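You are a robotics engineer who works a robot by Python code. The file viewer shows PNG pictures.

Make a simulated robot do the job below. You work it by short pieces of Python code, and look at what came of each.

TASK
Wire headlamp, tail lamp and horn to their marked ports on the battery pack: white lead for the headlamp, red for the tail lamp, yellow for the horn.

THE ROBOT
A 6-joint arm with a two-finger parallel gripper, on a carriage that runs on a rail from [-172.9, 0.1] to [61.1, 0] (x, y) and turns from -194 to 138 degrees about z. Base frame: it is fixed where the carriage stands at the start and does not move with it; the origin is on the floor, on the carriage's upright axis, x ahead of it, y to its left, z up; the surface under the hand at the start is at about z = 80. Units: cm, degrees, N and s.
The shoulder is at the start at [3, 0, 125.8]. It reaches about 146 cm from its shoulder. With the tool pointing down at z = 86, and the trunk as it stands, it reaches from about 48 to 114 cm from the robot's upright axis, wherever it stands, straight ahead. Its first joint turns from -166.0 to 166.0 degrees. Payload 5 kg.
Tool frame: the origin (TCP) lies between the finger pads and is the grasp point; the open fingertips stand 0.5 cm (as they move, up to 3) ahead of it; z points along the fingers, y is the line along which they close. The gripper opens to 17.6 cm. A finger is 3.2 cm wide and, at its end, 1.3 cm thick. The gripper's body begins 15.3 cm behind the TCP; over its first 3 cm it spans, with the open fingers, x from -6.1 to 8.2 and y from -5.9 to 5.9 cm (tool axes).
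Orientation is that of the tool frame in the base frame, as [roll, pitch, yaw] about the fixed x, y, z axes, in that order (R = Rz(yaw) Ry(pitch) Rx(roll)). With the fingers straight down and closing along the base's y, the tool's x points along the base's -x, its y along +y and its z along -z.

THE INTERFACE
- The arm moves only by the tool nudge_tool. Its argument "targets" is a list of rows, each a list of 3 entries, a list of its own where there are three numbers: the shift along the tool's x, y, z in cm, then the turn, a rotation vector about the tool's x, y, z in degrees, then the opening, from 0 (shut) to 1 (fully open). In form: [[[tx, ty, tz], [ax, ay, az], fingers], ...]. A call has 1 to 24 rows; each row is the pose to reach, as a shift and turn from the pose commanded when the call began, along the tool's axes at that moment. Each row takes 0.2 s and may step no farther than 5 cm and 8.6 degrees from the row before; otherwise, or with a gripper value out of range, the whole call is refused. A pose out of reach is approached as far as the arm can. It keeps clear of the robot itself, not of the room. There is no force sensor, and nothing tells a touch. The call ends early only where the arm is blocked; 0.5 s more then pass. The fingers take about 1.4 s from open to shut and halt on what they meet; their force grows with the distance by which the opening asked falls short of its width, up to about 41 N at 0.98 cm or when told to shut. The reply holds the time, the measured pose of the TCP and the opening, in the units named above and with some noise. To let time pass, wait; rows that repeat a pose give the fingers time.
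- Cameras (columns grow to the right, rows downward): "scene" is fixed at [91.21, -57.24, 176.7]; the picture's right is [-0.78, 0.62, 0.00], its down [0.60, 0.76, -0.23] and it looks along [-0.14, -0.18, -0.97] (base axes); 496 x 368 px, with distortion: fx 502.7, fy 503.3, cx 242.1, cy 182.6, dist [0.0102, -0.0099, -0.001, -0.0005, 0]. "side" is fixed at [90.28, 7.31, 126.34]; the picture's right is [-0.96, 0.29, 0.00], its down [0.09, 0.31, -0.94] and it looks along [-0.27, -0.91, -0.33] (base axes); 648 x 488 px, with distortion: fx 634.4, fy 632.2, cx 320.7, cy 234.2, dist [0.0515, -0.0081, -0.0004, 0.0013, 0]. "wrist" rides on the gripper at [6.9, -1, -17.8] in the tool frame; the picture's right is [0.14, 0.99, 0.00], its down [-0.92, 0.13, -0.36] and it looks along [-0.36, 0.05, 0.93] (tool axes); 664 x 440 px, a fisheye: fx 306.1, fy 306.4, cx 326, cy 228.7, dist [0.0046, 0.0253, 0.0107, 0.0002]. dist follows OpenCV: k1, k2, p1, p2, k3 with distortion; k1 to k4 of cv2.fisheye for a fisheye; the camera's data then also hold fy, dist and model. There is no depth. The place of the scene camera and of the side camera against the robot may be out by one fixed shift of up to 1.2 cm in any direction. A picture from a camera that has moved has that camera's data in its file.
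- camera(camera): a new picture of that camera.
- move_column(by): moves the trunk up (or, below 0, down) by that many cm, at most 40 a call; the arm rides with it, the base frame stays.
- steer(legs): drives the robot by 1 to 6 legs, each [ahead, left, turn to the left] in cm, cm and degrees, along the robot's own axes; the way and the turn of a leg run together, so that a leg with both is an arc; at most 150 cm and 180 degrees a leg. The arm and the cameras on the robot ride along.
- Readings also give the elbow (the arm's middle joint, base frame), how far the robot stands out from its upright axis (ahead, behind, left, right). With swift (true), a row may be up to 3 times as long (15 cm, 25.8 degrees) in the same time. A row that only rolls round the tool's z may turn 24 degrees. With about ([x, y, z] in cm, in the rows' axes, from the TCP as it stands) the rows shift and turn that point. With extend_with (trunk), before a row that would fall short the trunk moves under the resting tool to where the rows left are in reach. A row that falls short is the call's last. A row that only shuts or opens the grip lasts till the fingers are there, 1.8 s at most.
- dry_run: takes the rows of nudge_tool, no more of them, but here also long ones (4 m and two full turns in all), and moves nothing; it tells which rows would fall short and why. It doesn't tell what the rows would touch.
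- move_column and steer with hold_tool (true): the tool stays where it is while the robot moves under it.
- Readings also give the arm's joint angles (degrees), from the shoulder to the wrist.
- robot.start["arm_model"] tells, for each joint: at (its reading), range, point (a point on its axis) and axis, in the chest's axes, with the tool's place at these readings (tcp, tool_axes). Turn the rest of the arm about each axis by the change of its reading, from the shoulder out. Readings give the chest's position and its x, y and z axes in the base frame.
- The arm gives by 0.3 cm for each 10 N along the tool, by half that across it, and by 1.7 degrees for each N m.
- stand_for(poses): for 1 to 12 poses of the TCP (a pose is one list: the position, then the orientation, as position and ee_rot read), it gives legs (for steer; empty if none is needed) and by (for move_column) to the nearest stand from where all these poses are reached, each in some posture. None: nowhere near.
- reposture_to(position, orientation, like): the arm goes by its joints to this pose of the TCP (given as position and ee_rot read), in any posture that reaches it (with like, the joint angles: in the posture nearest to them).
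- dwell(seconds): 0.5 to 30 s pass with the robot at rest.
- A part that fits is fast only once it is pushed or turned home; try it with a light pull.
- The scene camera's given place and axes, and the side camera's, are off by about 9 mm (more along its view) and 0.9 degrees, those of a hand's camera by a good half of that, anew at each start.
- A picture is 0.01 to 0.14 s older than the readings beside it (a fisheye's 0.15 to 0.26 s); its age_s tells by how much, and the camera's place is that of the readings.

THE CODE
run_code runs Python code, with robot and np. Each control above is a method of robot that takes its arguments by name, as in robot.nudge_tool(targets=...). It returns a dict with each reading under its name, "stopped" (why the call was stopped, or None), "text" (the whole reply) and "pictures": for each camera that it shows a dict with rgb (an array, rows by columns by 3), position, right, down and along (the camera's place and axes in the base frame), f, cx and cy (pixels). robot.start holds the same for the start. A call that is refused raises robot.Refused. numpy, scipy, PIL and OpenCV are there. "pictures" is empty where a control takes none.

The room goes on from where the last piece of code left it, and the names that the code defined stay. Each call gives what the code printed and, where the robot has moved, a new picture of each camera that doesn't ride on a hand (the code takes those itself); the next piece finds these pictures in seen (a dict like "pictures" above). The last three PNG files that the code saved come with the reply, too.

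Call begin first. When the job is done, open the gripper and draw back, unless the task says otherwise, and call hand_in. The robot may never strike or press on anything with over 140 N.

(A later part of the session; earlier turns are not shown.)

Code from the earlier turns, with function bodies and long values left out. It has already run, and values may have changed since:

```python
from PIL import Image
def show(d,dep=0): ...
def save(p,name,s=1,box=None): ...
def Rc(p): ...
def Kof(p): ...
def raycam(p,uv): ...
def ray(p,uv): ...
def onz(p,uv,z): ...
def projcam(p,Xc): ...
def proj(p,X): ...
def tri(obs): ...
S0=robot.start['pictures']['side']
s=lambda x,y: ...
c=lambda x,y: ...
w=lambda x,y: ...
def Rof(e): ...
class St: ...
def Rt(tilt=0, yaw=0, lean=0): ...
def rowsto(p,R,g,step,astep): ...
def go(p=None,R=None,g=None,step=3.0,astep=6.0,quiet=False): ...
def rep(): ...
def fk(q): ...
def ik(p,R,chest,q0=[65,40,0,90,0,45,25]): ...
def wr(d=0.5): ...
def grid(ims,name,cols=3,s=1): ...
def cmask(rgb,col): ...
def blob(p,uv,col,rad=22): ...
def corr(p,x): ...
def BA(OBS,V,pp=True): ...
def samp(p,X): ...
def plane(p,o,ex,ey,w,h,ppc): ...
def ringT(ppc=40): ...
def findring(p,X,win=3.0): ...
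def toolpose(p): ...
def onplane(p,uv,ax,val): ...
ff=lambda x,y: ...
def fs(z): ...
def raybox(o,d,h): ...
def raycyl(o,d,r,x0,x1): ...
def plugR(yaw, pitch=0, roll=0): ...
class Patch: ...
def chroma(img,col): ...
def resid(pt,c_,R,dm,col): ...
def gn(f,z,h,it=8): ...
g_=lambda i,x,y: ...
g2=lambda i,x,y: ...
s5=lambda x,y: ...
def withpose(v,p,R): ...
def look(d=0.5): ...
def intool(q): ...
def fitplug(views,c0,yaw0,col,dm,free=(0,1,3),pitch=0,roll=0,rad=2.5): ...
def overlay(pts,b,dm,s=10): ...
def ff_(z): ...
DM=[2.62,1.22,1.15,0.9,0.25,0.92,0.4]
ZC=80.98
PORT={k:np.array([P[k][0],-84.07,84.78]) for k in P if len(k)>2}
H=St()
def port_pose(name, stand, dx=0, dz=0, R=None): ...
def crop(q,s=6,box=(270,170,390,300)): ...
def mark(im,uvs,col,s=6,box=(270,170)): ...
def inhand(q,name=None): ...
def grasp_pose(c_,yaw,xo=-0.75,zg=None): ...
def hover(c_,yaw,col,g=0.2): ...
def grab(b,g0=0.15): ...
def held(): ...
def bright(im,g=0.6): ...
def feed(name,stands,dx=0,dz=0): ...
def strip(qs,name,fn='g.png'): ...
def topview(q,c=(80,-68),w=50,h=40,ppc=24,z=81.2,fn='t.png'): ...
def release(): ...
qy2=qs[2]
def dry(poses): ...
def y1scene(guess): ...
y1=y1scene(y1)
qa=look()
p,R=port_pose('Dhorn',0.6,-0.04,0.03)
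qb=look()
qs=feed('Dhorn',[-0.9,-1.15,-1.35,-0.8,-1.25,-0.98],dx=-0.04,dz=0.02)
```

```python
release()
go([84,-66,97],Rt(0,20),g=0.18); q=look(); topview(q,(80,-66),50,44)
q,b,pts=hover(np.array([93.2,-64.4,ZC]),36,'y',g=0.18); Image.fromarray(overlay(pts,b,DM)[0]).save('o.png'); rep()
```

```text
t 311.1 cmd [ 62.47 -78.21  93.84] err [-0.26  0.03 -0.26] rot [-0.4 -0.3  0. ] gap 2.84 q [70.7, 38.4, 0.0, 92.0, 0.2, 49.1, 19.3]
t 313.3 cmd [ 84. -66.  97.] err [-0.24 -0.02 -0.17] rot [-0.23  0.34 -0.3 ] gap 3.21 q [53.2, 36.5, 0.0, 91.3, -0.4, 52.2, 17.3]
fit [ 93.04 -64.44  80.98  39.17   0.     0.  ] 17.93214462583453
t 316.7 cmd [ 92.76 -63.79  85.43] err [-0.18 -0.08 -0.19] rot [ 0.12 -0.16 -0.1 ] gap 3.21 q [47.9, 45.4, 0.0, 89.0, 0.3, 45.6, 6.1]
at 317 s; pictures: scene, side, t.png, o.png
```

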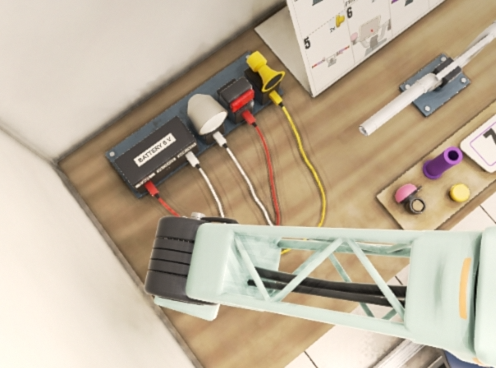

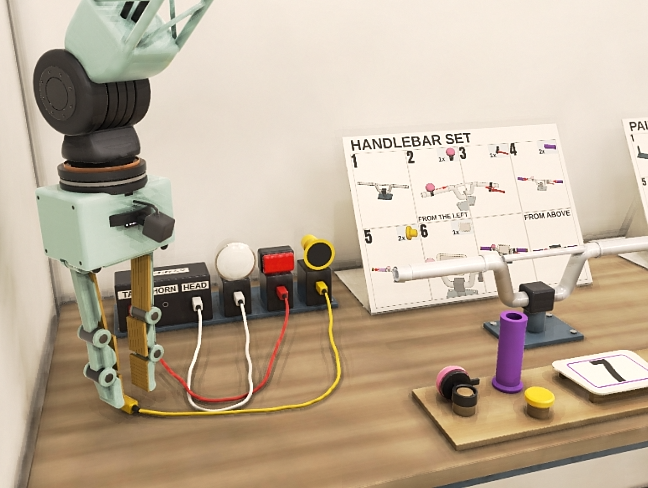

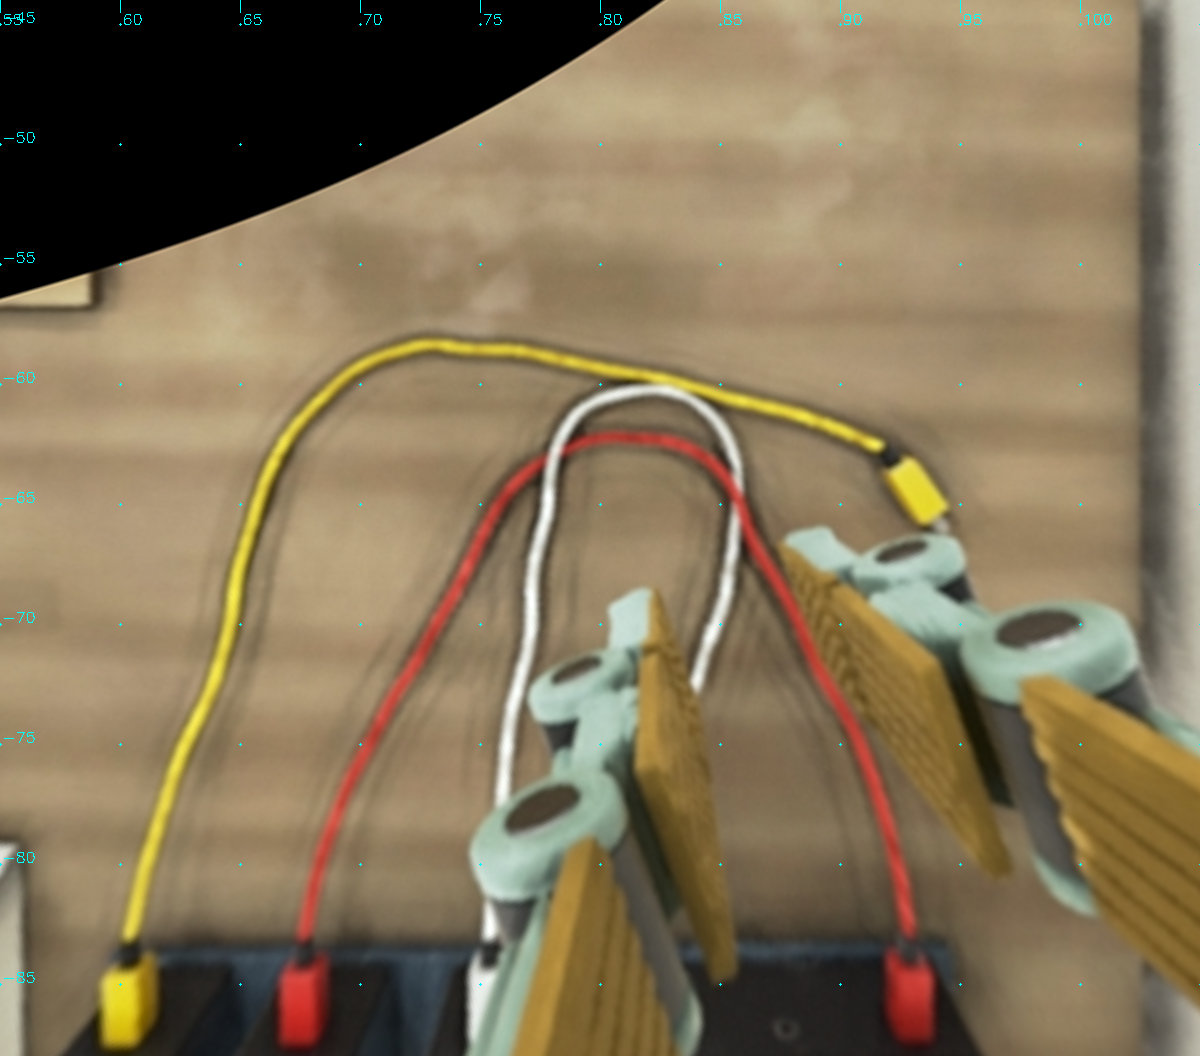

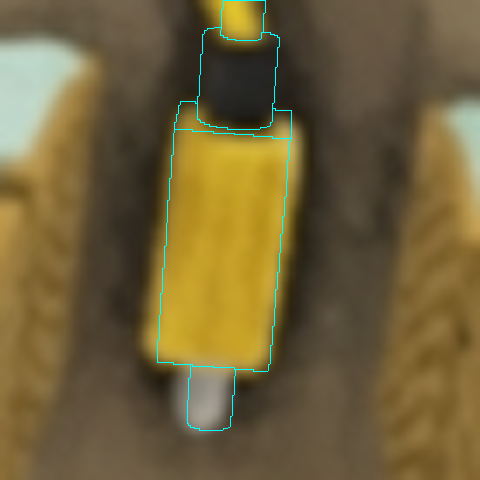

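```python
b[3]=37; b[:2]+=[0.02,0.0]
qs=grab(b); held(); H.c=np.array([-0.78,0,2.05]); strip(qs,None); qy1=qs[2]
go([90.5,-57,84.5],Rt(0,60),step=0.9,astep=4); held()
go([87,-57,97],Rt(0,60),step=1.0,astep=4); held()
save(robot.camera(camera='side')['pictures']['side'],'s.png',3,(0,200,420,488))
```

```text
t 318.1 cmd [ 92.61 -63.84  82.93] err [-0.13 -0.04 -0.08] rot [ 0.2 -0.1 -0.2] gap 2.57 q [48.0, 46.7, 0.0, 89.6, 0.3, 43.8, 5.0]
t 320.9 cmd [ 92.61 -63.84  82.93] err [-0.15 -0.09 -0.11] rot [ 0.06 -0.08 -0.3 ] gap 1.28 q [47.9, 46.8, 0.0, 89.7, 0.1, 43.6, 5.2]
[-0.75  0.    1.95]
t 321.8 cmd [ 92.61 -63.84  83.53] err [-0.05 -0.03 -0.19] rot [ 0.06 -0.08 -0.3 ] gap 1.28 q [47.9, 46.5, 0.0, 89.6, 0.1, 44.0, 5.2]
t 322.3 cmd [ 92.61 -63.84  83.53] err [-0.06 -0.03 -0.17] rot [ 0.06 -0.08 -0.3 ] gap 1.28 q [47.9, 46.5, 0.0, 89.6, 0.1, 44.0, 5.2]
t 324.6 cmd [ 90.5 -57.   84.5] err [-0.2 -0.1 -0.2] rot [ 0.06  0.31 -0.3 ] gap 1.28 q [45.7, 41.8, 0.0, 99.1, -0.3, 39.3, -15.1]
t 327.7 cmd [ 87. -57.  97.] err [-0.04 -0.02 -0.11] rot [-0.14 -0.04 -0.  ] gap 1.28 q [47.5, 32.9, 0.0, 98.6, -0.1, 48.5, -17.3]
at 328 s; pictures: scene, side, g.png, s.png
```

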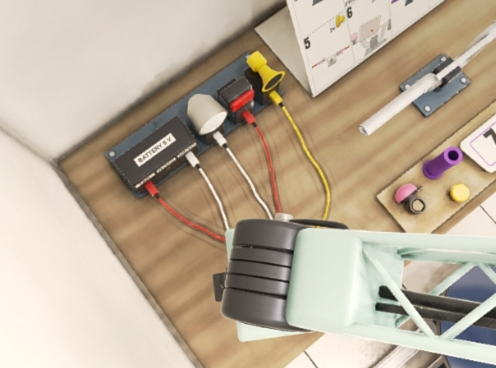

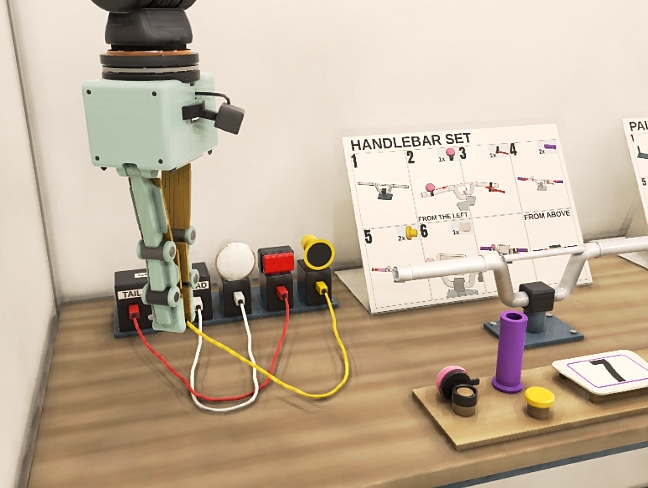

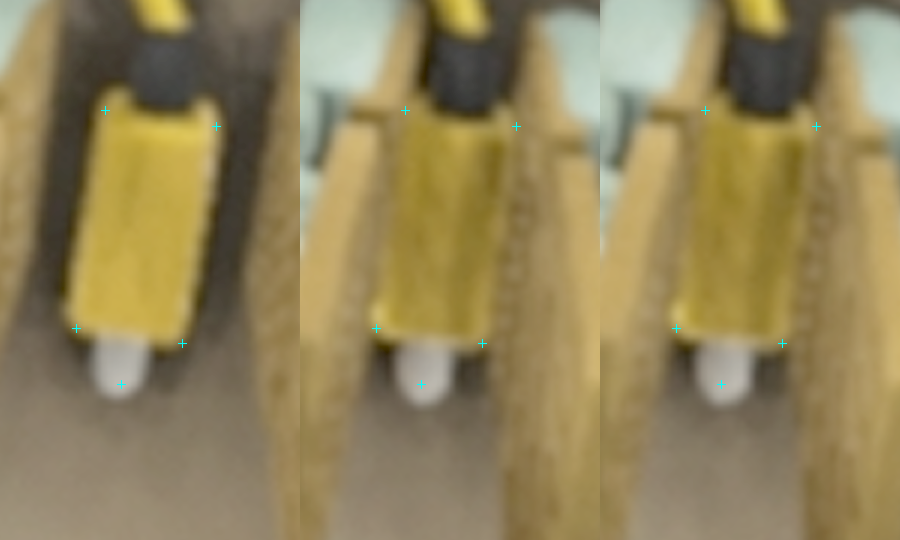

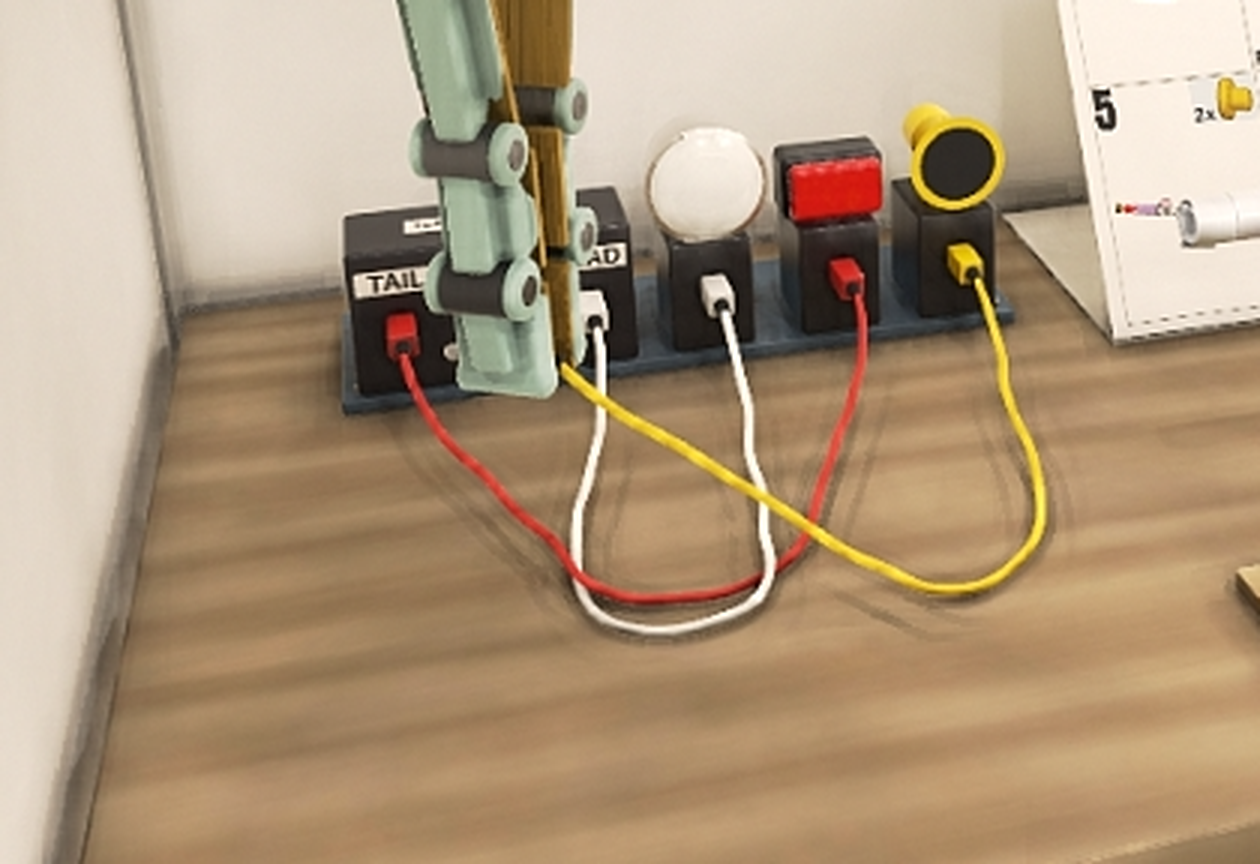

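```python
H.c=np.array([-0.86,0,2.05])
p,R=port_pose('Bhorn',2.0)
go([87,-72,96],Rt(0,25),step=1.2,astep=4); held()
go(p+[0,0,5],R,step=1.0,astep=4); held()
go(p,R,step=0.7); held(); qa=look(); save(qa,'w.png',2)
p,R=port_pose('Bhorn',0.6,-0.06,0.03); go(p,R,step=0.5); held(); qb=look()
strip([qy1,qa,qb],'Bhorn')
for q in (qa,qb): print(findring(q,PORT['Bhorn'],2.2)[1:3])
print(PORT['Bhorn'])
```

```text
t 330.9 cmd [ 87. -72.  96.] err [-0.18 -0.13 -0.25] rot [ 0.08 -0.18  0.2 ] gap 1.28 q [54.2, 42.3, 0.0, 80.7, 0.2, 57.0, 10.5]
t 333.2 cmd [ 86.96 -79.    91.83] err [-0.11 -0.06 -0.27] rot [-0.2 -0.2  0.1] gap 1.28 q [56.7, 48.7, 0.0, 72.3, 0.1, 58.7, 33.3]
t 335.3 cmd [ 86.96 -79.    86.83] err [-0.28  0.04  0.02] rot [-0.2 -0.1  0.1] gap 1.28 q [56.6, 51.0, 0.0, 73.8, -0.1, 54.9, 33.4]
t 336.8 cmd [ 86.9  -80.4   86.86] err [-0.29 -0.08 -0.22] rot [-0. -0. -0.] gap 1.28 q [57.1, 52.1, 0.0, 71.5, 0.0, 56.3, 32.9]
(0.7371420860290527, array([ 86.93, -84.07,  84.73]))
(0.7382782697677612, array([ 86.91, -84.07,  84.83]))
[ 86.96 -84.07  84.78]
at 337 s; pictures: scene, side, w.png, g.png
```

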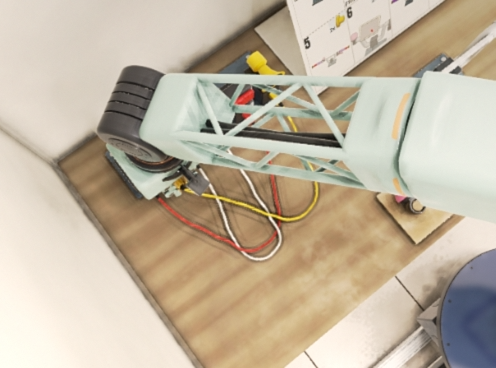

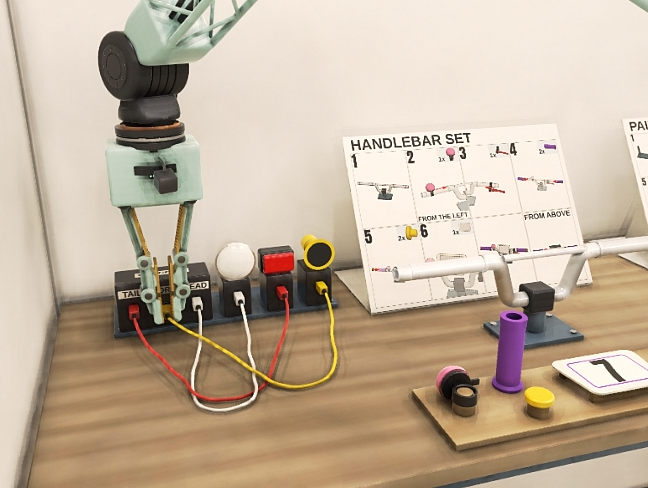

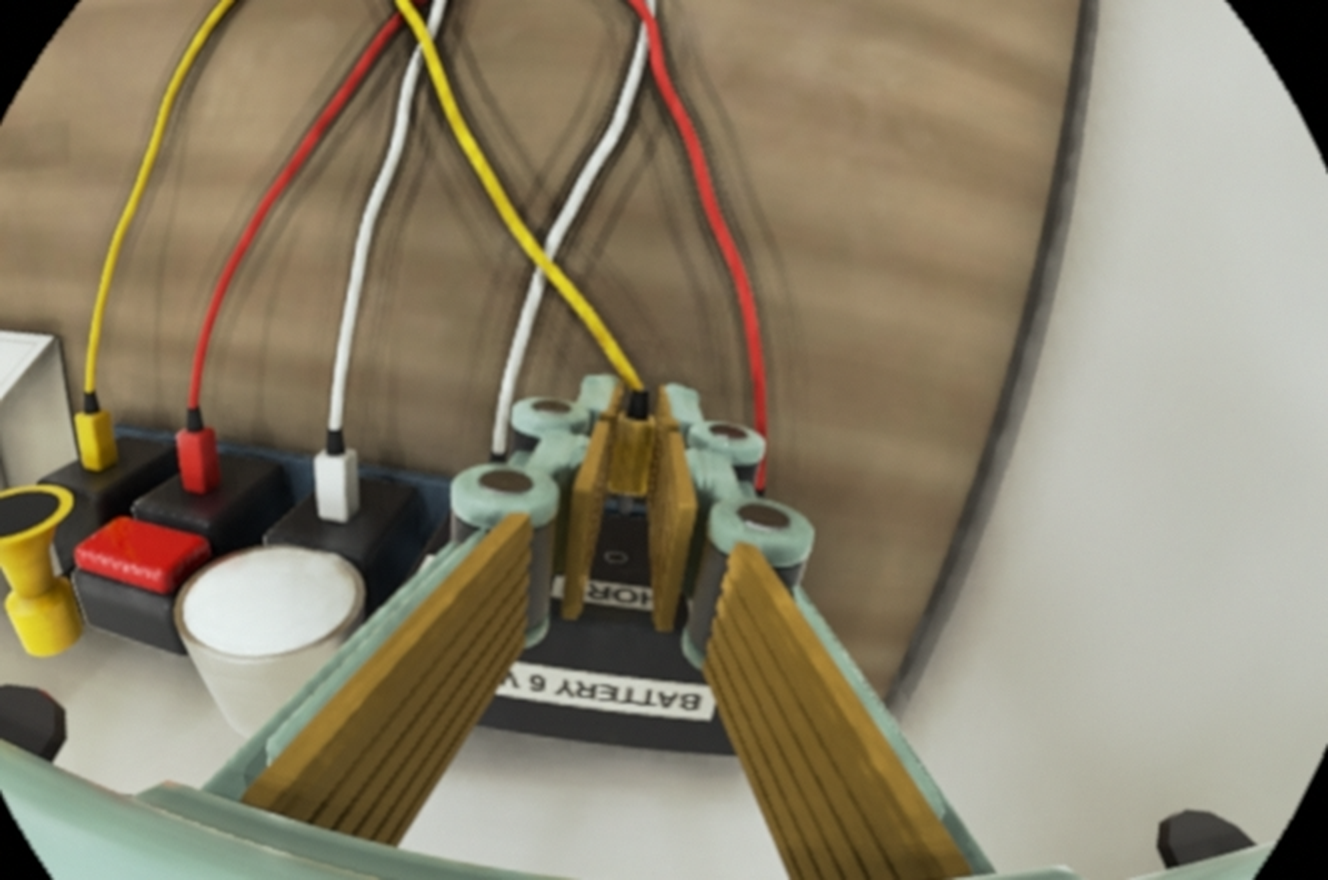

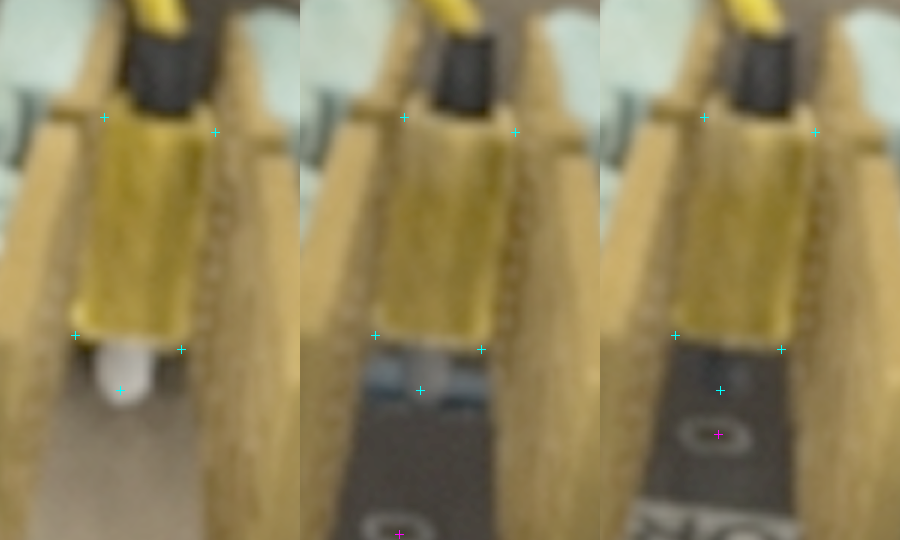

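```python
qs=feed('Bhorn',[0.25,0,-0.25,-0.5],dx=-0.11,dz=0.03); strip(qs,'Bhorn')
```

```text
0.25 err [-0.16  0.03 -0.16] [-0.23 -0.02 -0.11] [180.0, 0.1, 90.0] 1.28
0 err [-0.11 -0.07 -0.21] [-0.19  0.05 -0.22] [179.9, 0.0, 90.1] 1.28
-0.25 err [-0.23  0.02 -0.1 ] [-0.13  0.03 -0.29] [180.0, 0.0, 90.1] 1.28
-0.5 err [-0.23  0.16 -0.2 ] [-0.04  0.18 -0.08] [180.0, -0.1, 90.1] 1.28
at 342 s; pictures: scene, side, g.png
```

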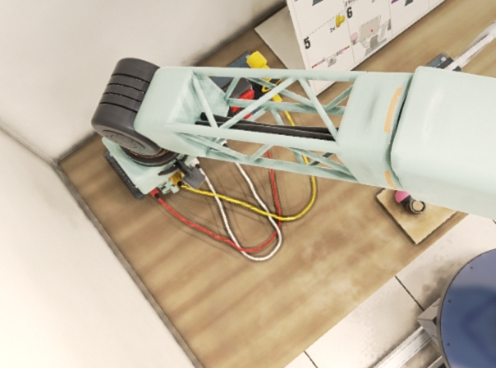

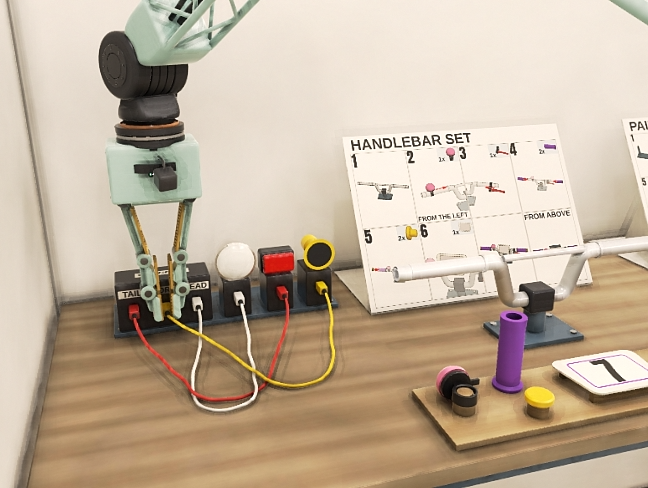

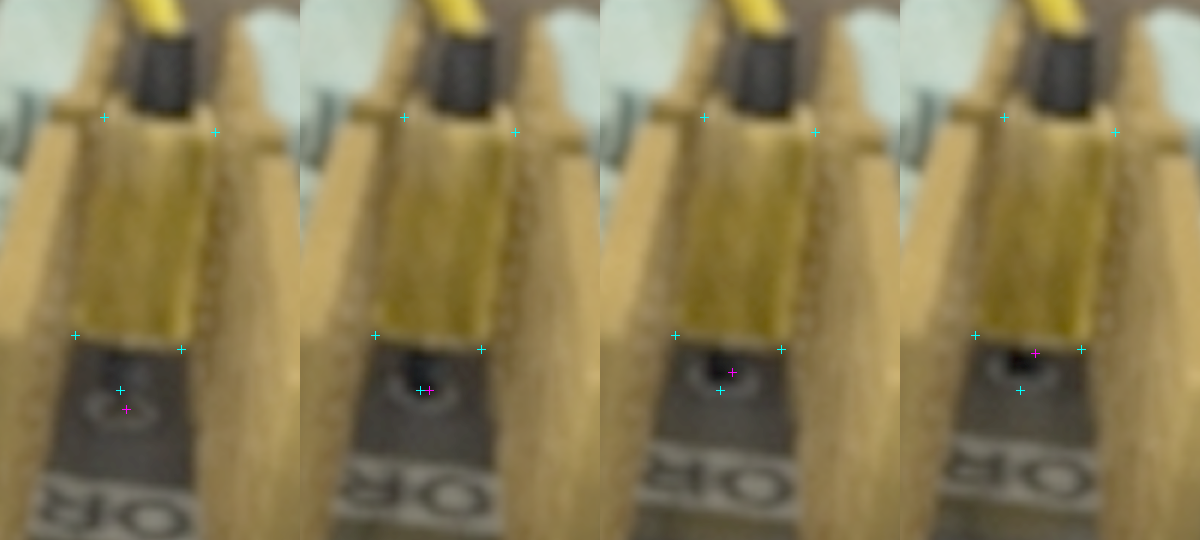

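```python
qs=feed('Bhorn',[-0.9,-1.15,-1.35,-0.8,-1.25,-0.98],dx=-0.10,dz=0.03); strip(qs,'Bhorn')
```

```text
-0.9 err [-0.12  0.36 -0.21] [-0.02  0.37 -0.08] [180.0, -0.4, 90.1] 1.28
-1.15 err [-0.18  0.27 -0.24] [-0.06  0.37 -0.16] [179.9, -0.3, 90.1] 1.28
-1.35 err [-0.17  0.29 -0.24] [-0.21  0.42 -0.31] [-180.0, -0.3, 90.0] 1.28
-0.8 err [-0.18 -0.24 -0.27] [ 0.05 -0.17 -0.37] [179.7, 0.1, 90.2] 1.28
-1.25 err [-0.16  0.2  -0.25] [-0.07  0.47 -0.26] [180.0, -0.2, 90.0] 1.28
-0.98 err [-0.17 -0.06 -0.26] [-0.11  0.06 -0.23] [179.9, -0.1, 90.1] 1.28
at 350 s; pictures: scene, side, g.png
```

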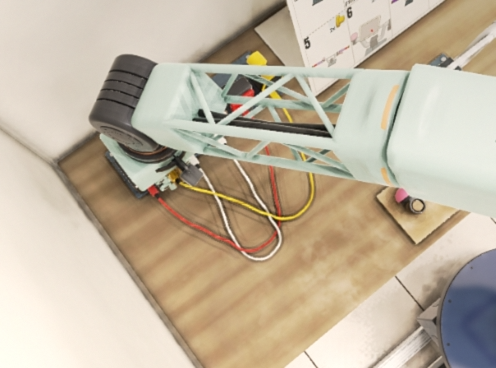

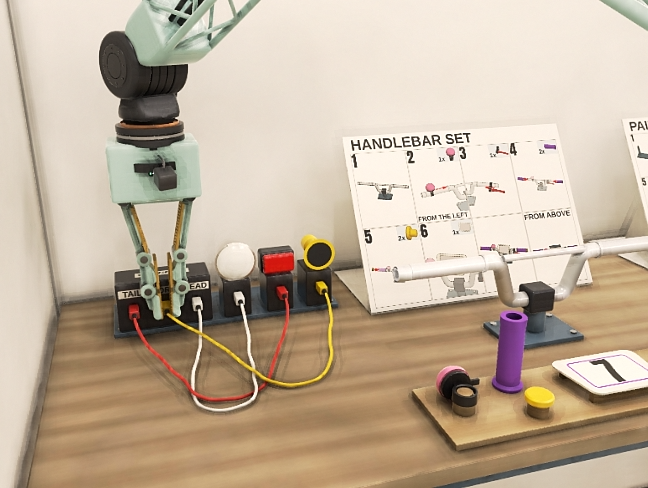

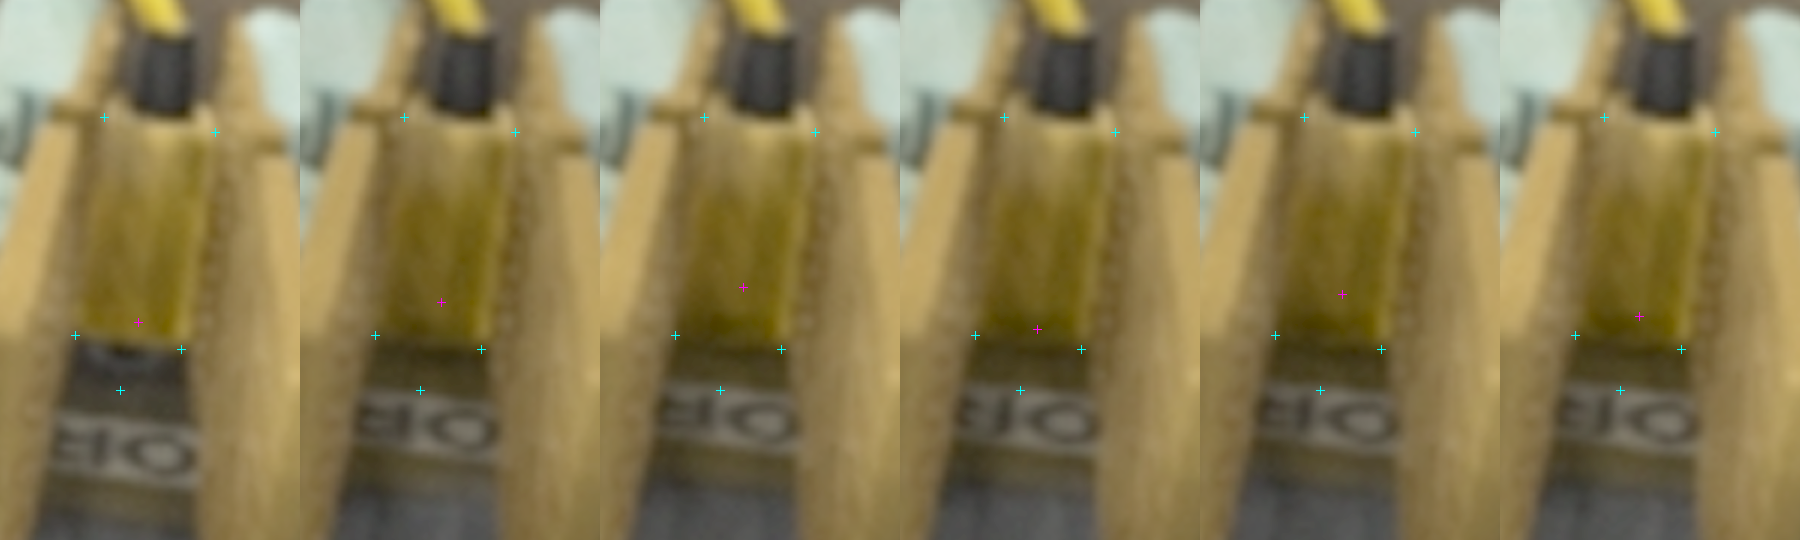

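```python
release()
go([82,-78,100],Rt(0),g=0.2,quiet=True)
out=[];vs=[]
for x in [86,70]:
    go([x,-82,102],Rt(0),g=0.9); vs.append(look())
    go([x,-76,97],Rt(10),g=0.9); vs.append(look()); go([x,-78,102],Rt(0),quiet=True)
for n,col in [('Btail','r'),('Bhorn','y'),('Bhead','w'),('Dhead','w'),('Dtail','r'),('Dhorn','y')]:
    c0=PORT[n]+[0,DM[0]/2,0]; vv=vs[:2] if n[0]=='B' else vs[2:]
    b,e,pts=fitplug(vv,c0,0,col,DM,free=(0,1,3),rad=2.3); print(n,'offset from flush',b[:3]-c0,'yaw',round(b[3],1)); out.append(overlay(pts,np.r_[c0,0,0,0],DM)[0])
grid(out,'g.png',3,0.9); save(vs[1],'w.png',2)
```

```text
t 354.5 cmd [ 86.86 -78.48  93.86] err [-0.14 -0.03 -0.23] rot [ 0.1 -0.1  0.1] gap 2.8 q [56.5, 47.6, 0.0, 72.1, 0.1, 60.2, 33.3]
t 356.3 cmd [ 86. -82. 102.] err [-0.41 -0.08 -0.25] rot [0.4 0.1 0.1] gap 11.43 q [58.2, 47.6, 0.0, 61.7, 0.2, 71.1, 31.6]
t 358.1 cmd [ 86. -76.  97.] err [-0.03 -0.02 -0.15] rot [-0.   -0.2   0.03] gap 15.81 q [54.0, 40.3, 0.0, 84.1, -7.7, 47.6, 40.7]
t 361.9 cmd [ 70. -82. 102.] err [-0.16  0.12 -0.3 ] rot [-0.  -0.2 -0. ] gap 15.81 q [66.9, 40.1, 0.0, 77.3, 0.2, 62.6, 23.1]
t 363.4 cmd [ 70. -76.  97.] err [-0.11  0.06 -0.28] rot [-0.1  -0.3  -0.15] gap 15.81 q [63.4, 33.9, 0.0, 97.4, -6.9, 39.6, 31.7]
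Btail offset from flush [-0.09  0.06  0.  ] yaw 0.9
Bhorn offset from flush [-0.09  0.06  0.  ] yaw 1.1
Bhead offset from flush [-0.12  0.07  0.  ] yaw -0.5
Dhead offset from flush [-0.09 -0.03  0.  ] yaw 1.2
Dtail offset from flush [-0.18 -0.05  0.  ] yaw 1.0
Dhorn offset from flush [-0.15 -0.09  0.  ] yaw -0.5
at 365 s; pictures: scene, side, g.png, w.png
```

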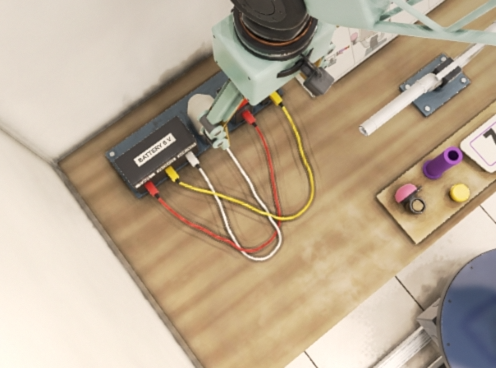

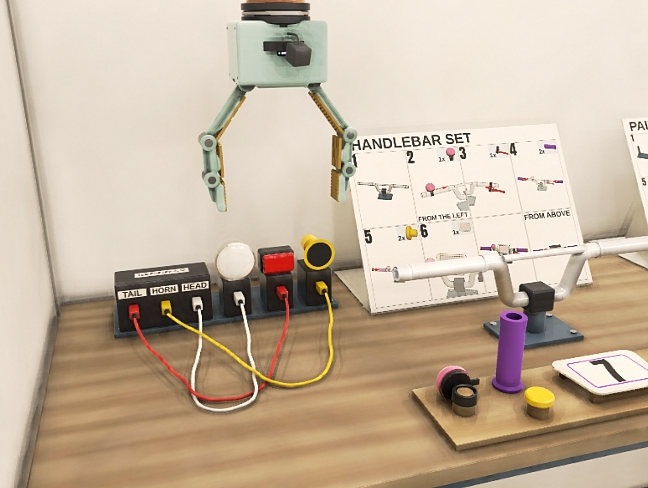

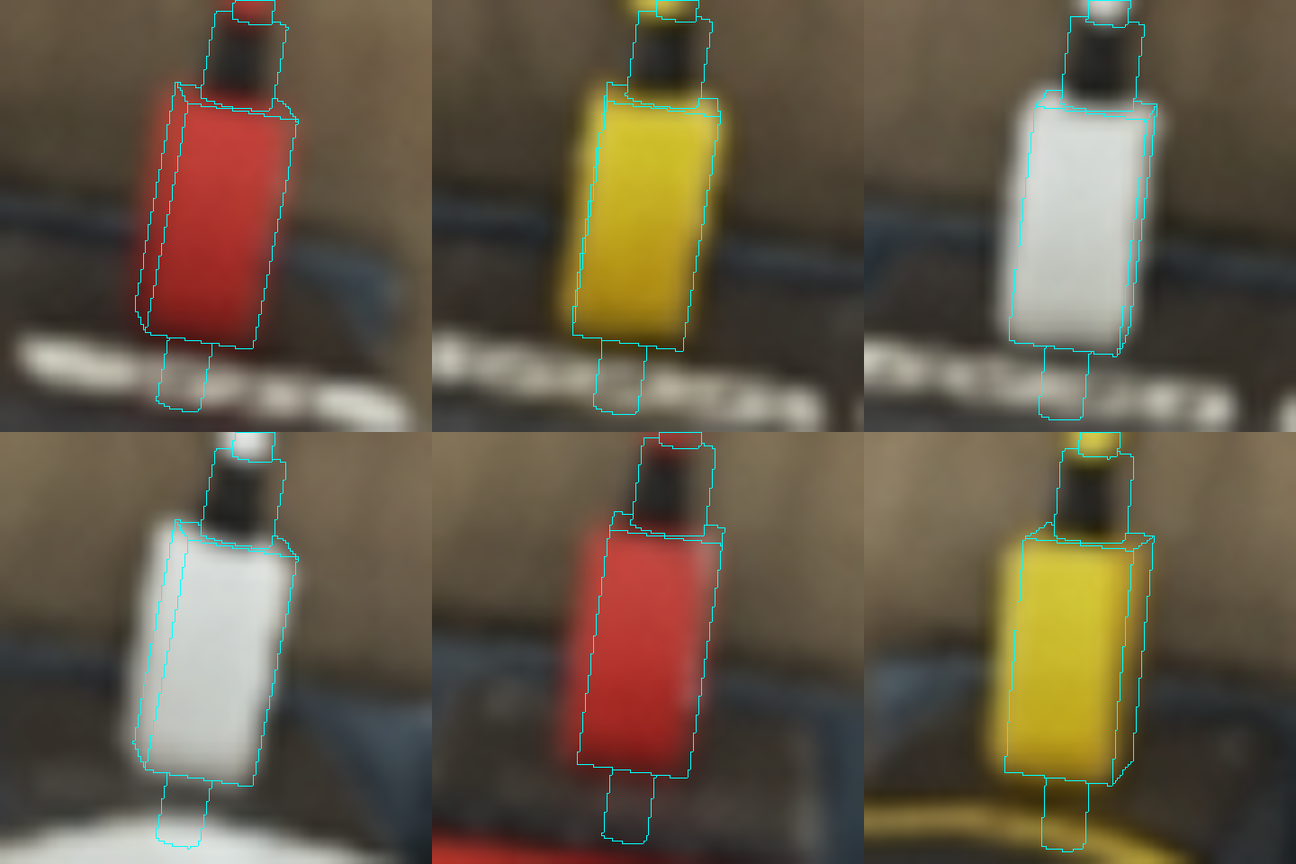

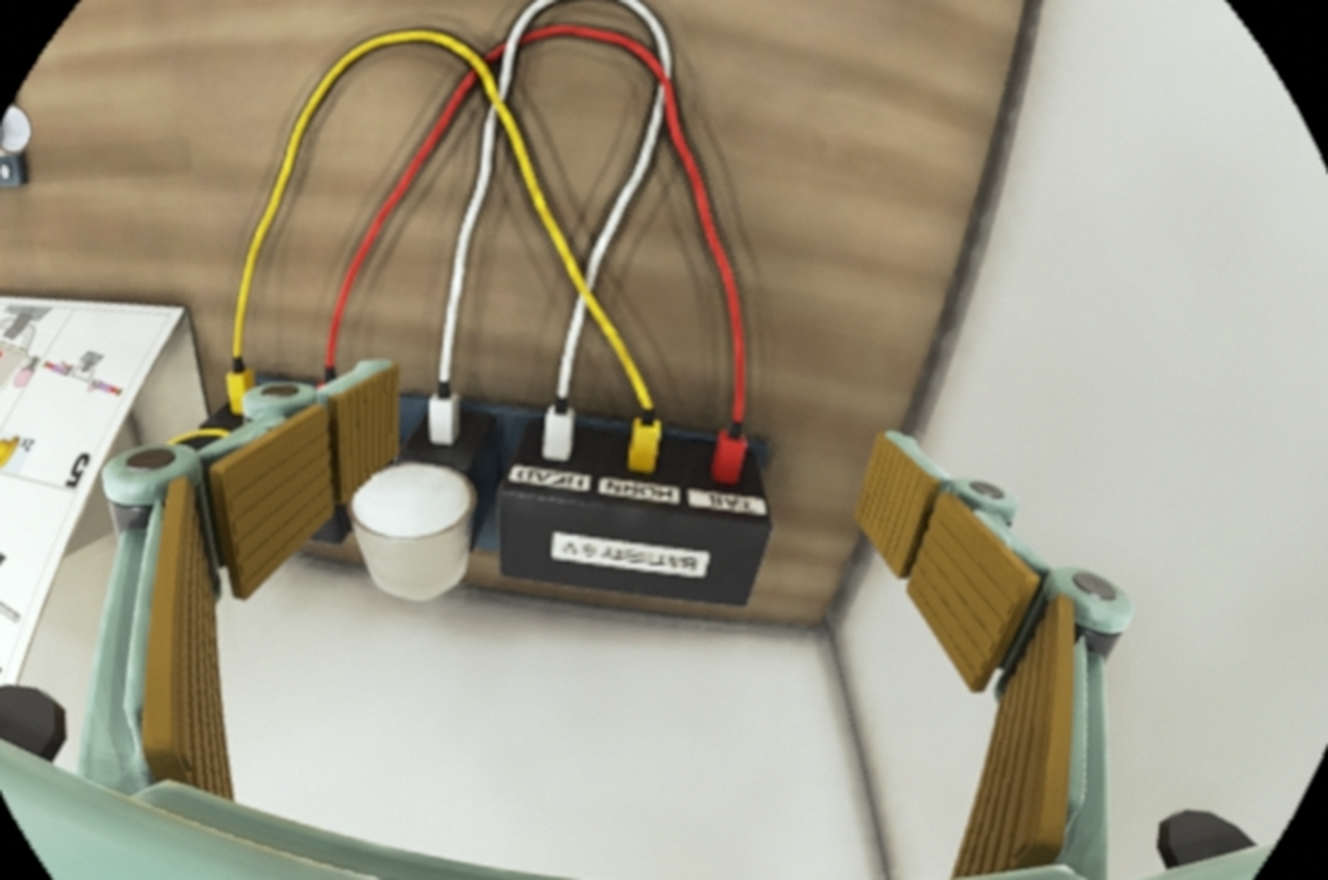

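```python
go([74,-50,114],Rt(0),g=1.0)
robot.dwell(seconds=4)
Sf=robot.camera(camera='side')['pictures']['side']; save(Sf,'s.png',4,(90,220,370,430))
grid([S0['rgb'],Sf['rgb']],'g.png',2,1.4)
```

```text
t 367.6 cmd [ 74. -50. 114.] err [-0.16  0.07 -0.26] rot [-0.  -0.1 -0.2] gap 17.6 q [52.0, 14.7, 0.0, 106.5, 0.1, 58.7, 38.1]
at 372 s; pictures: scene, side, s.png, g.png
```

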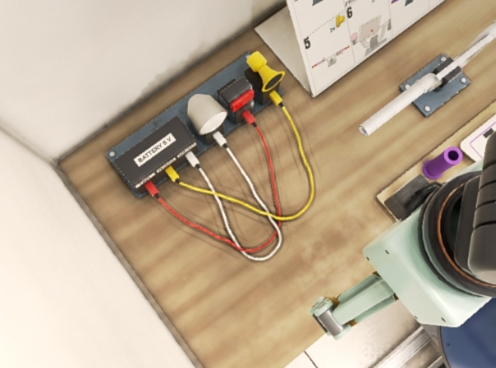

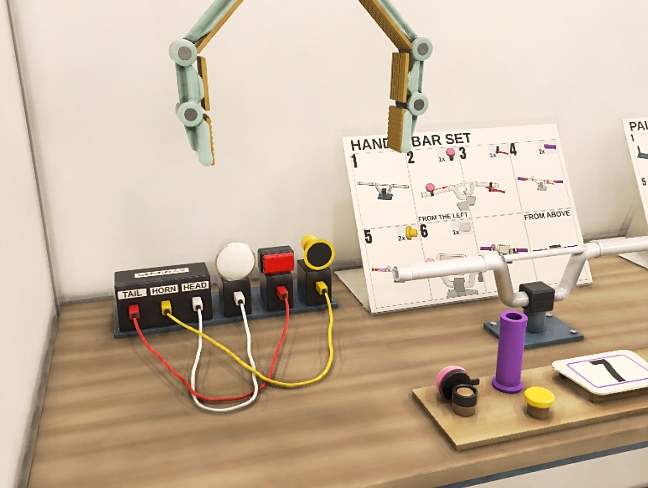

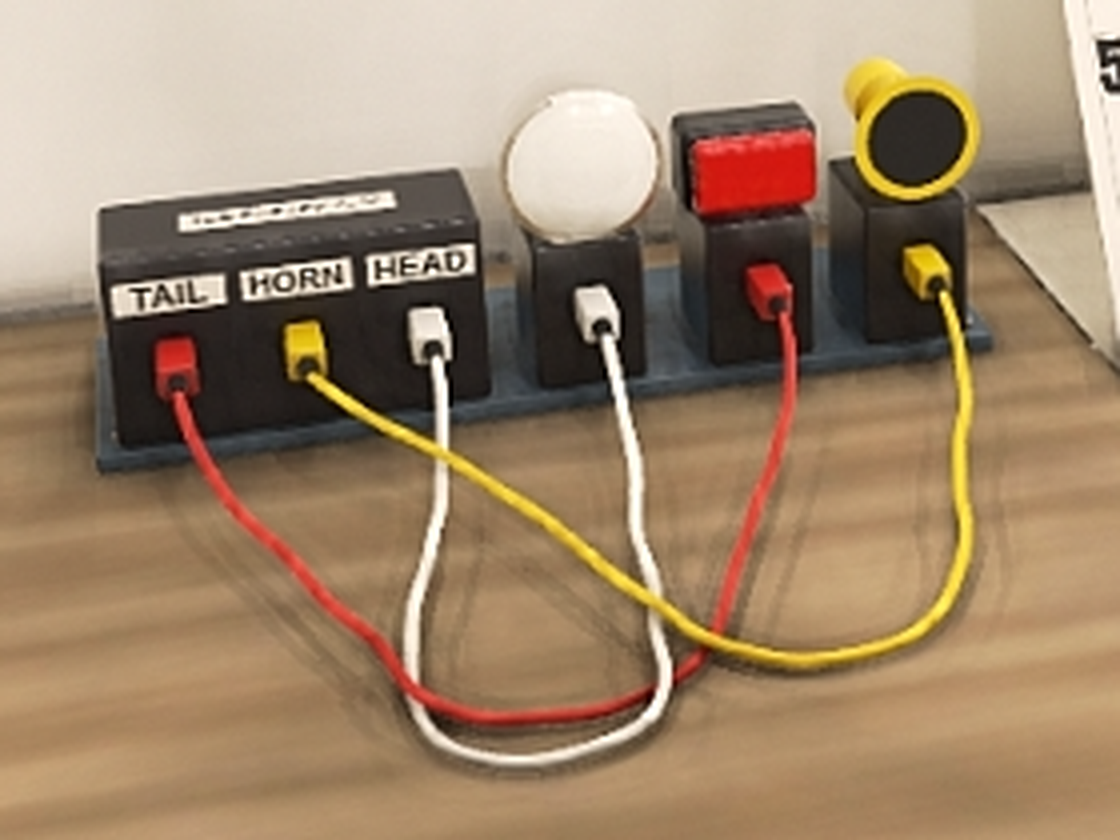

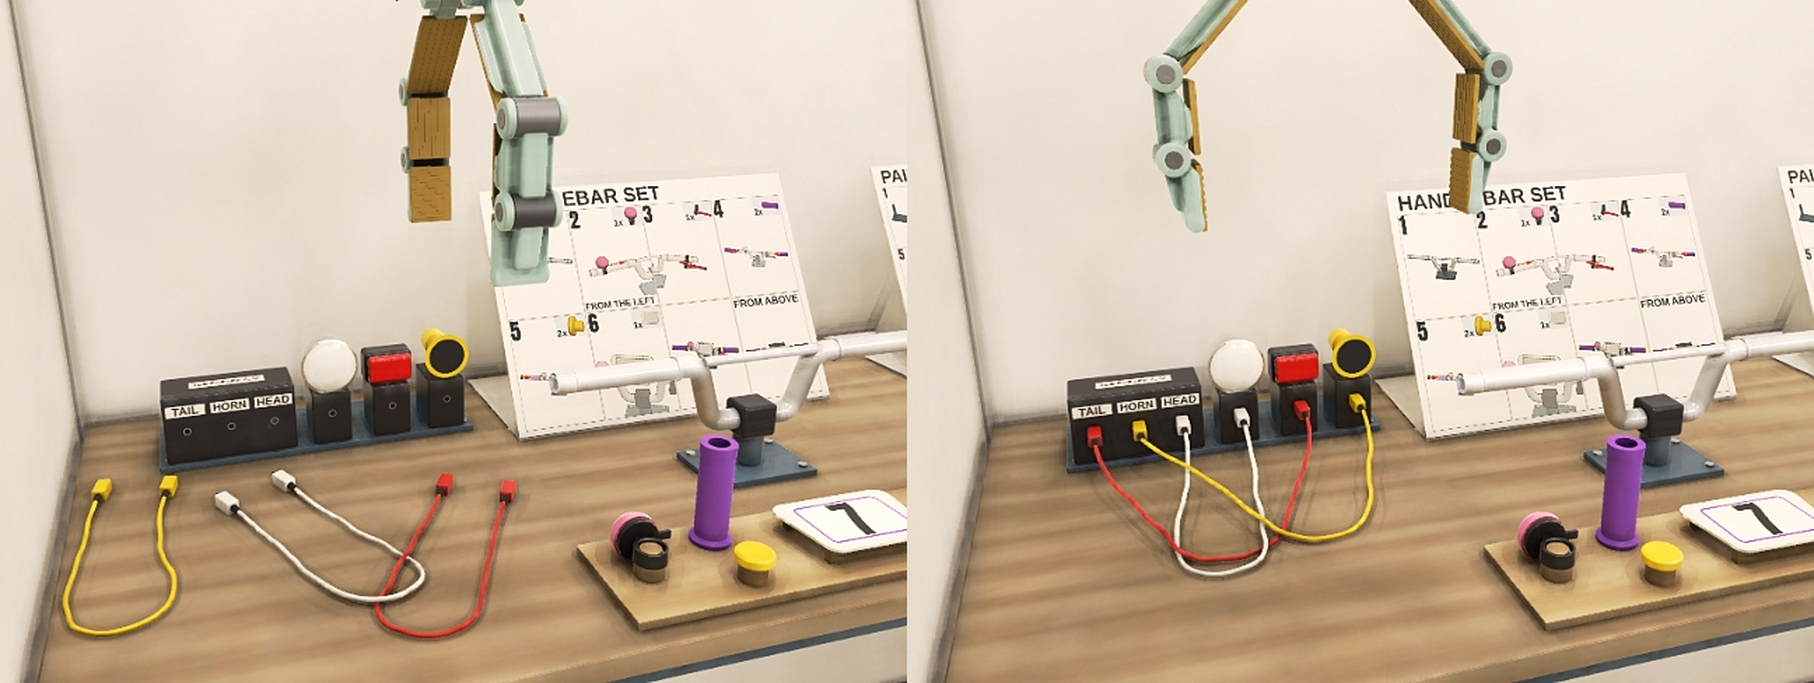

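Request:
hand_in()

```text
Handed in.
```

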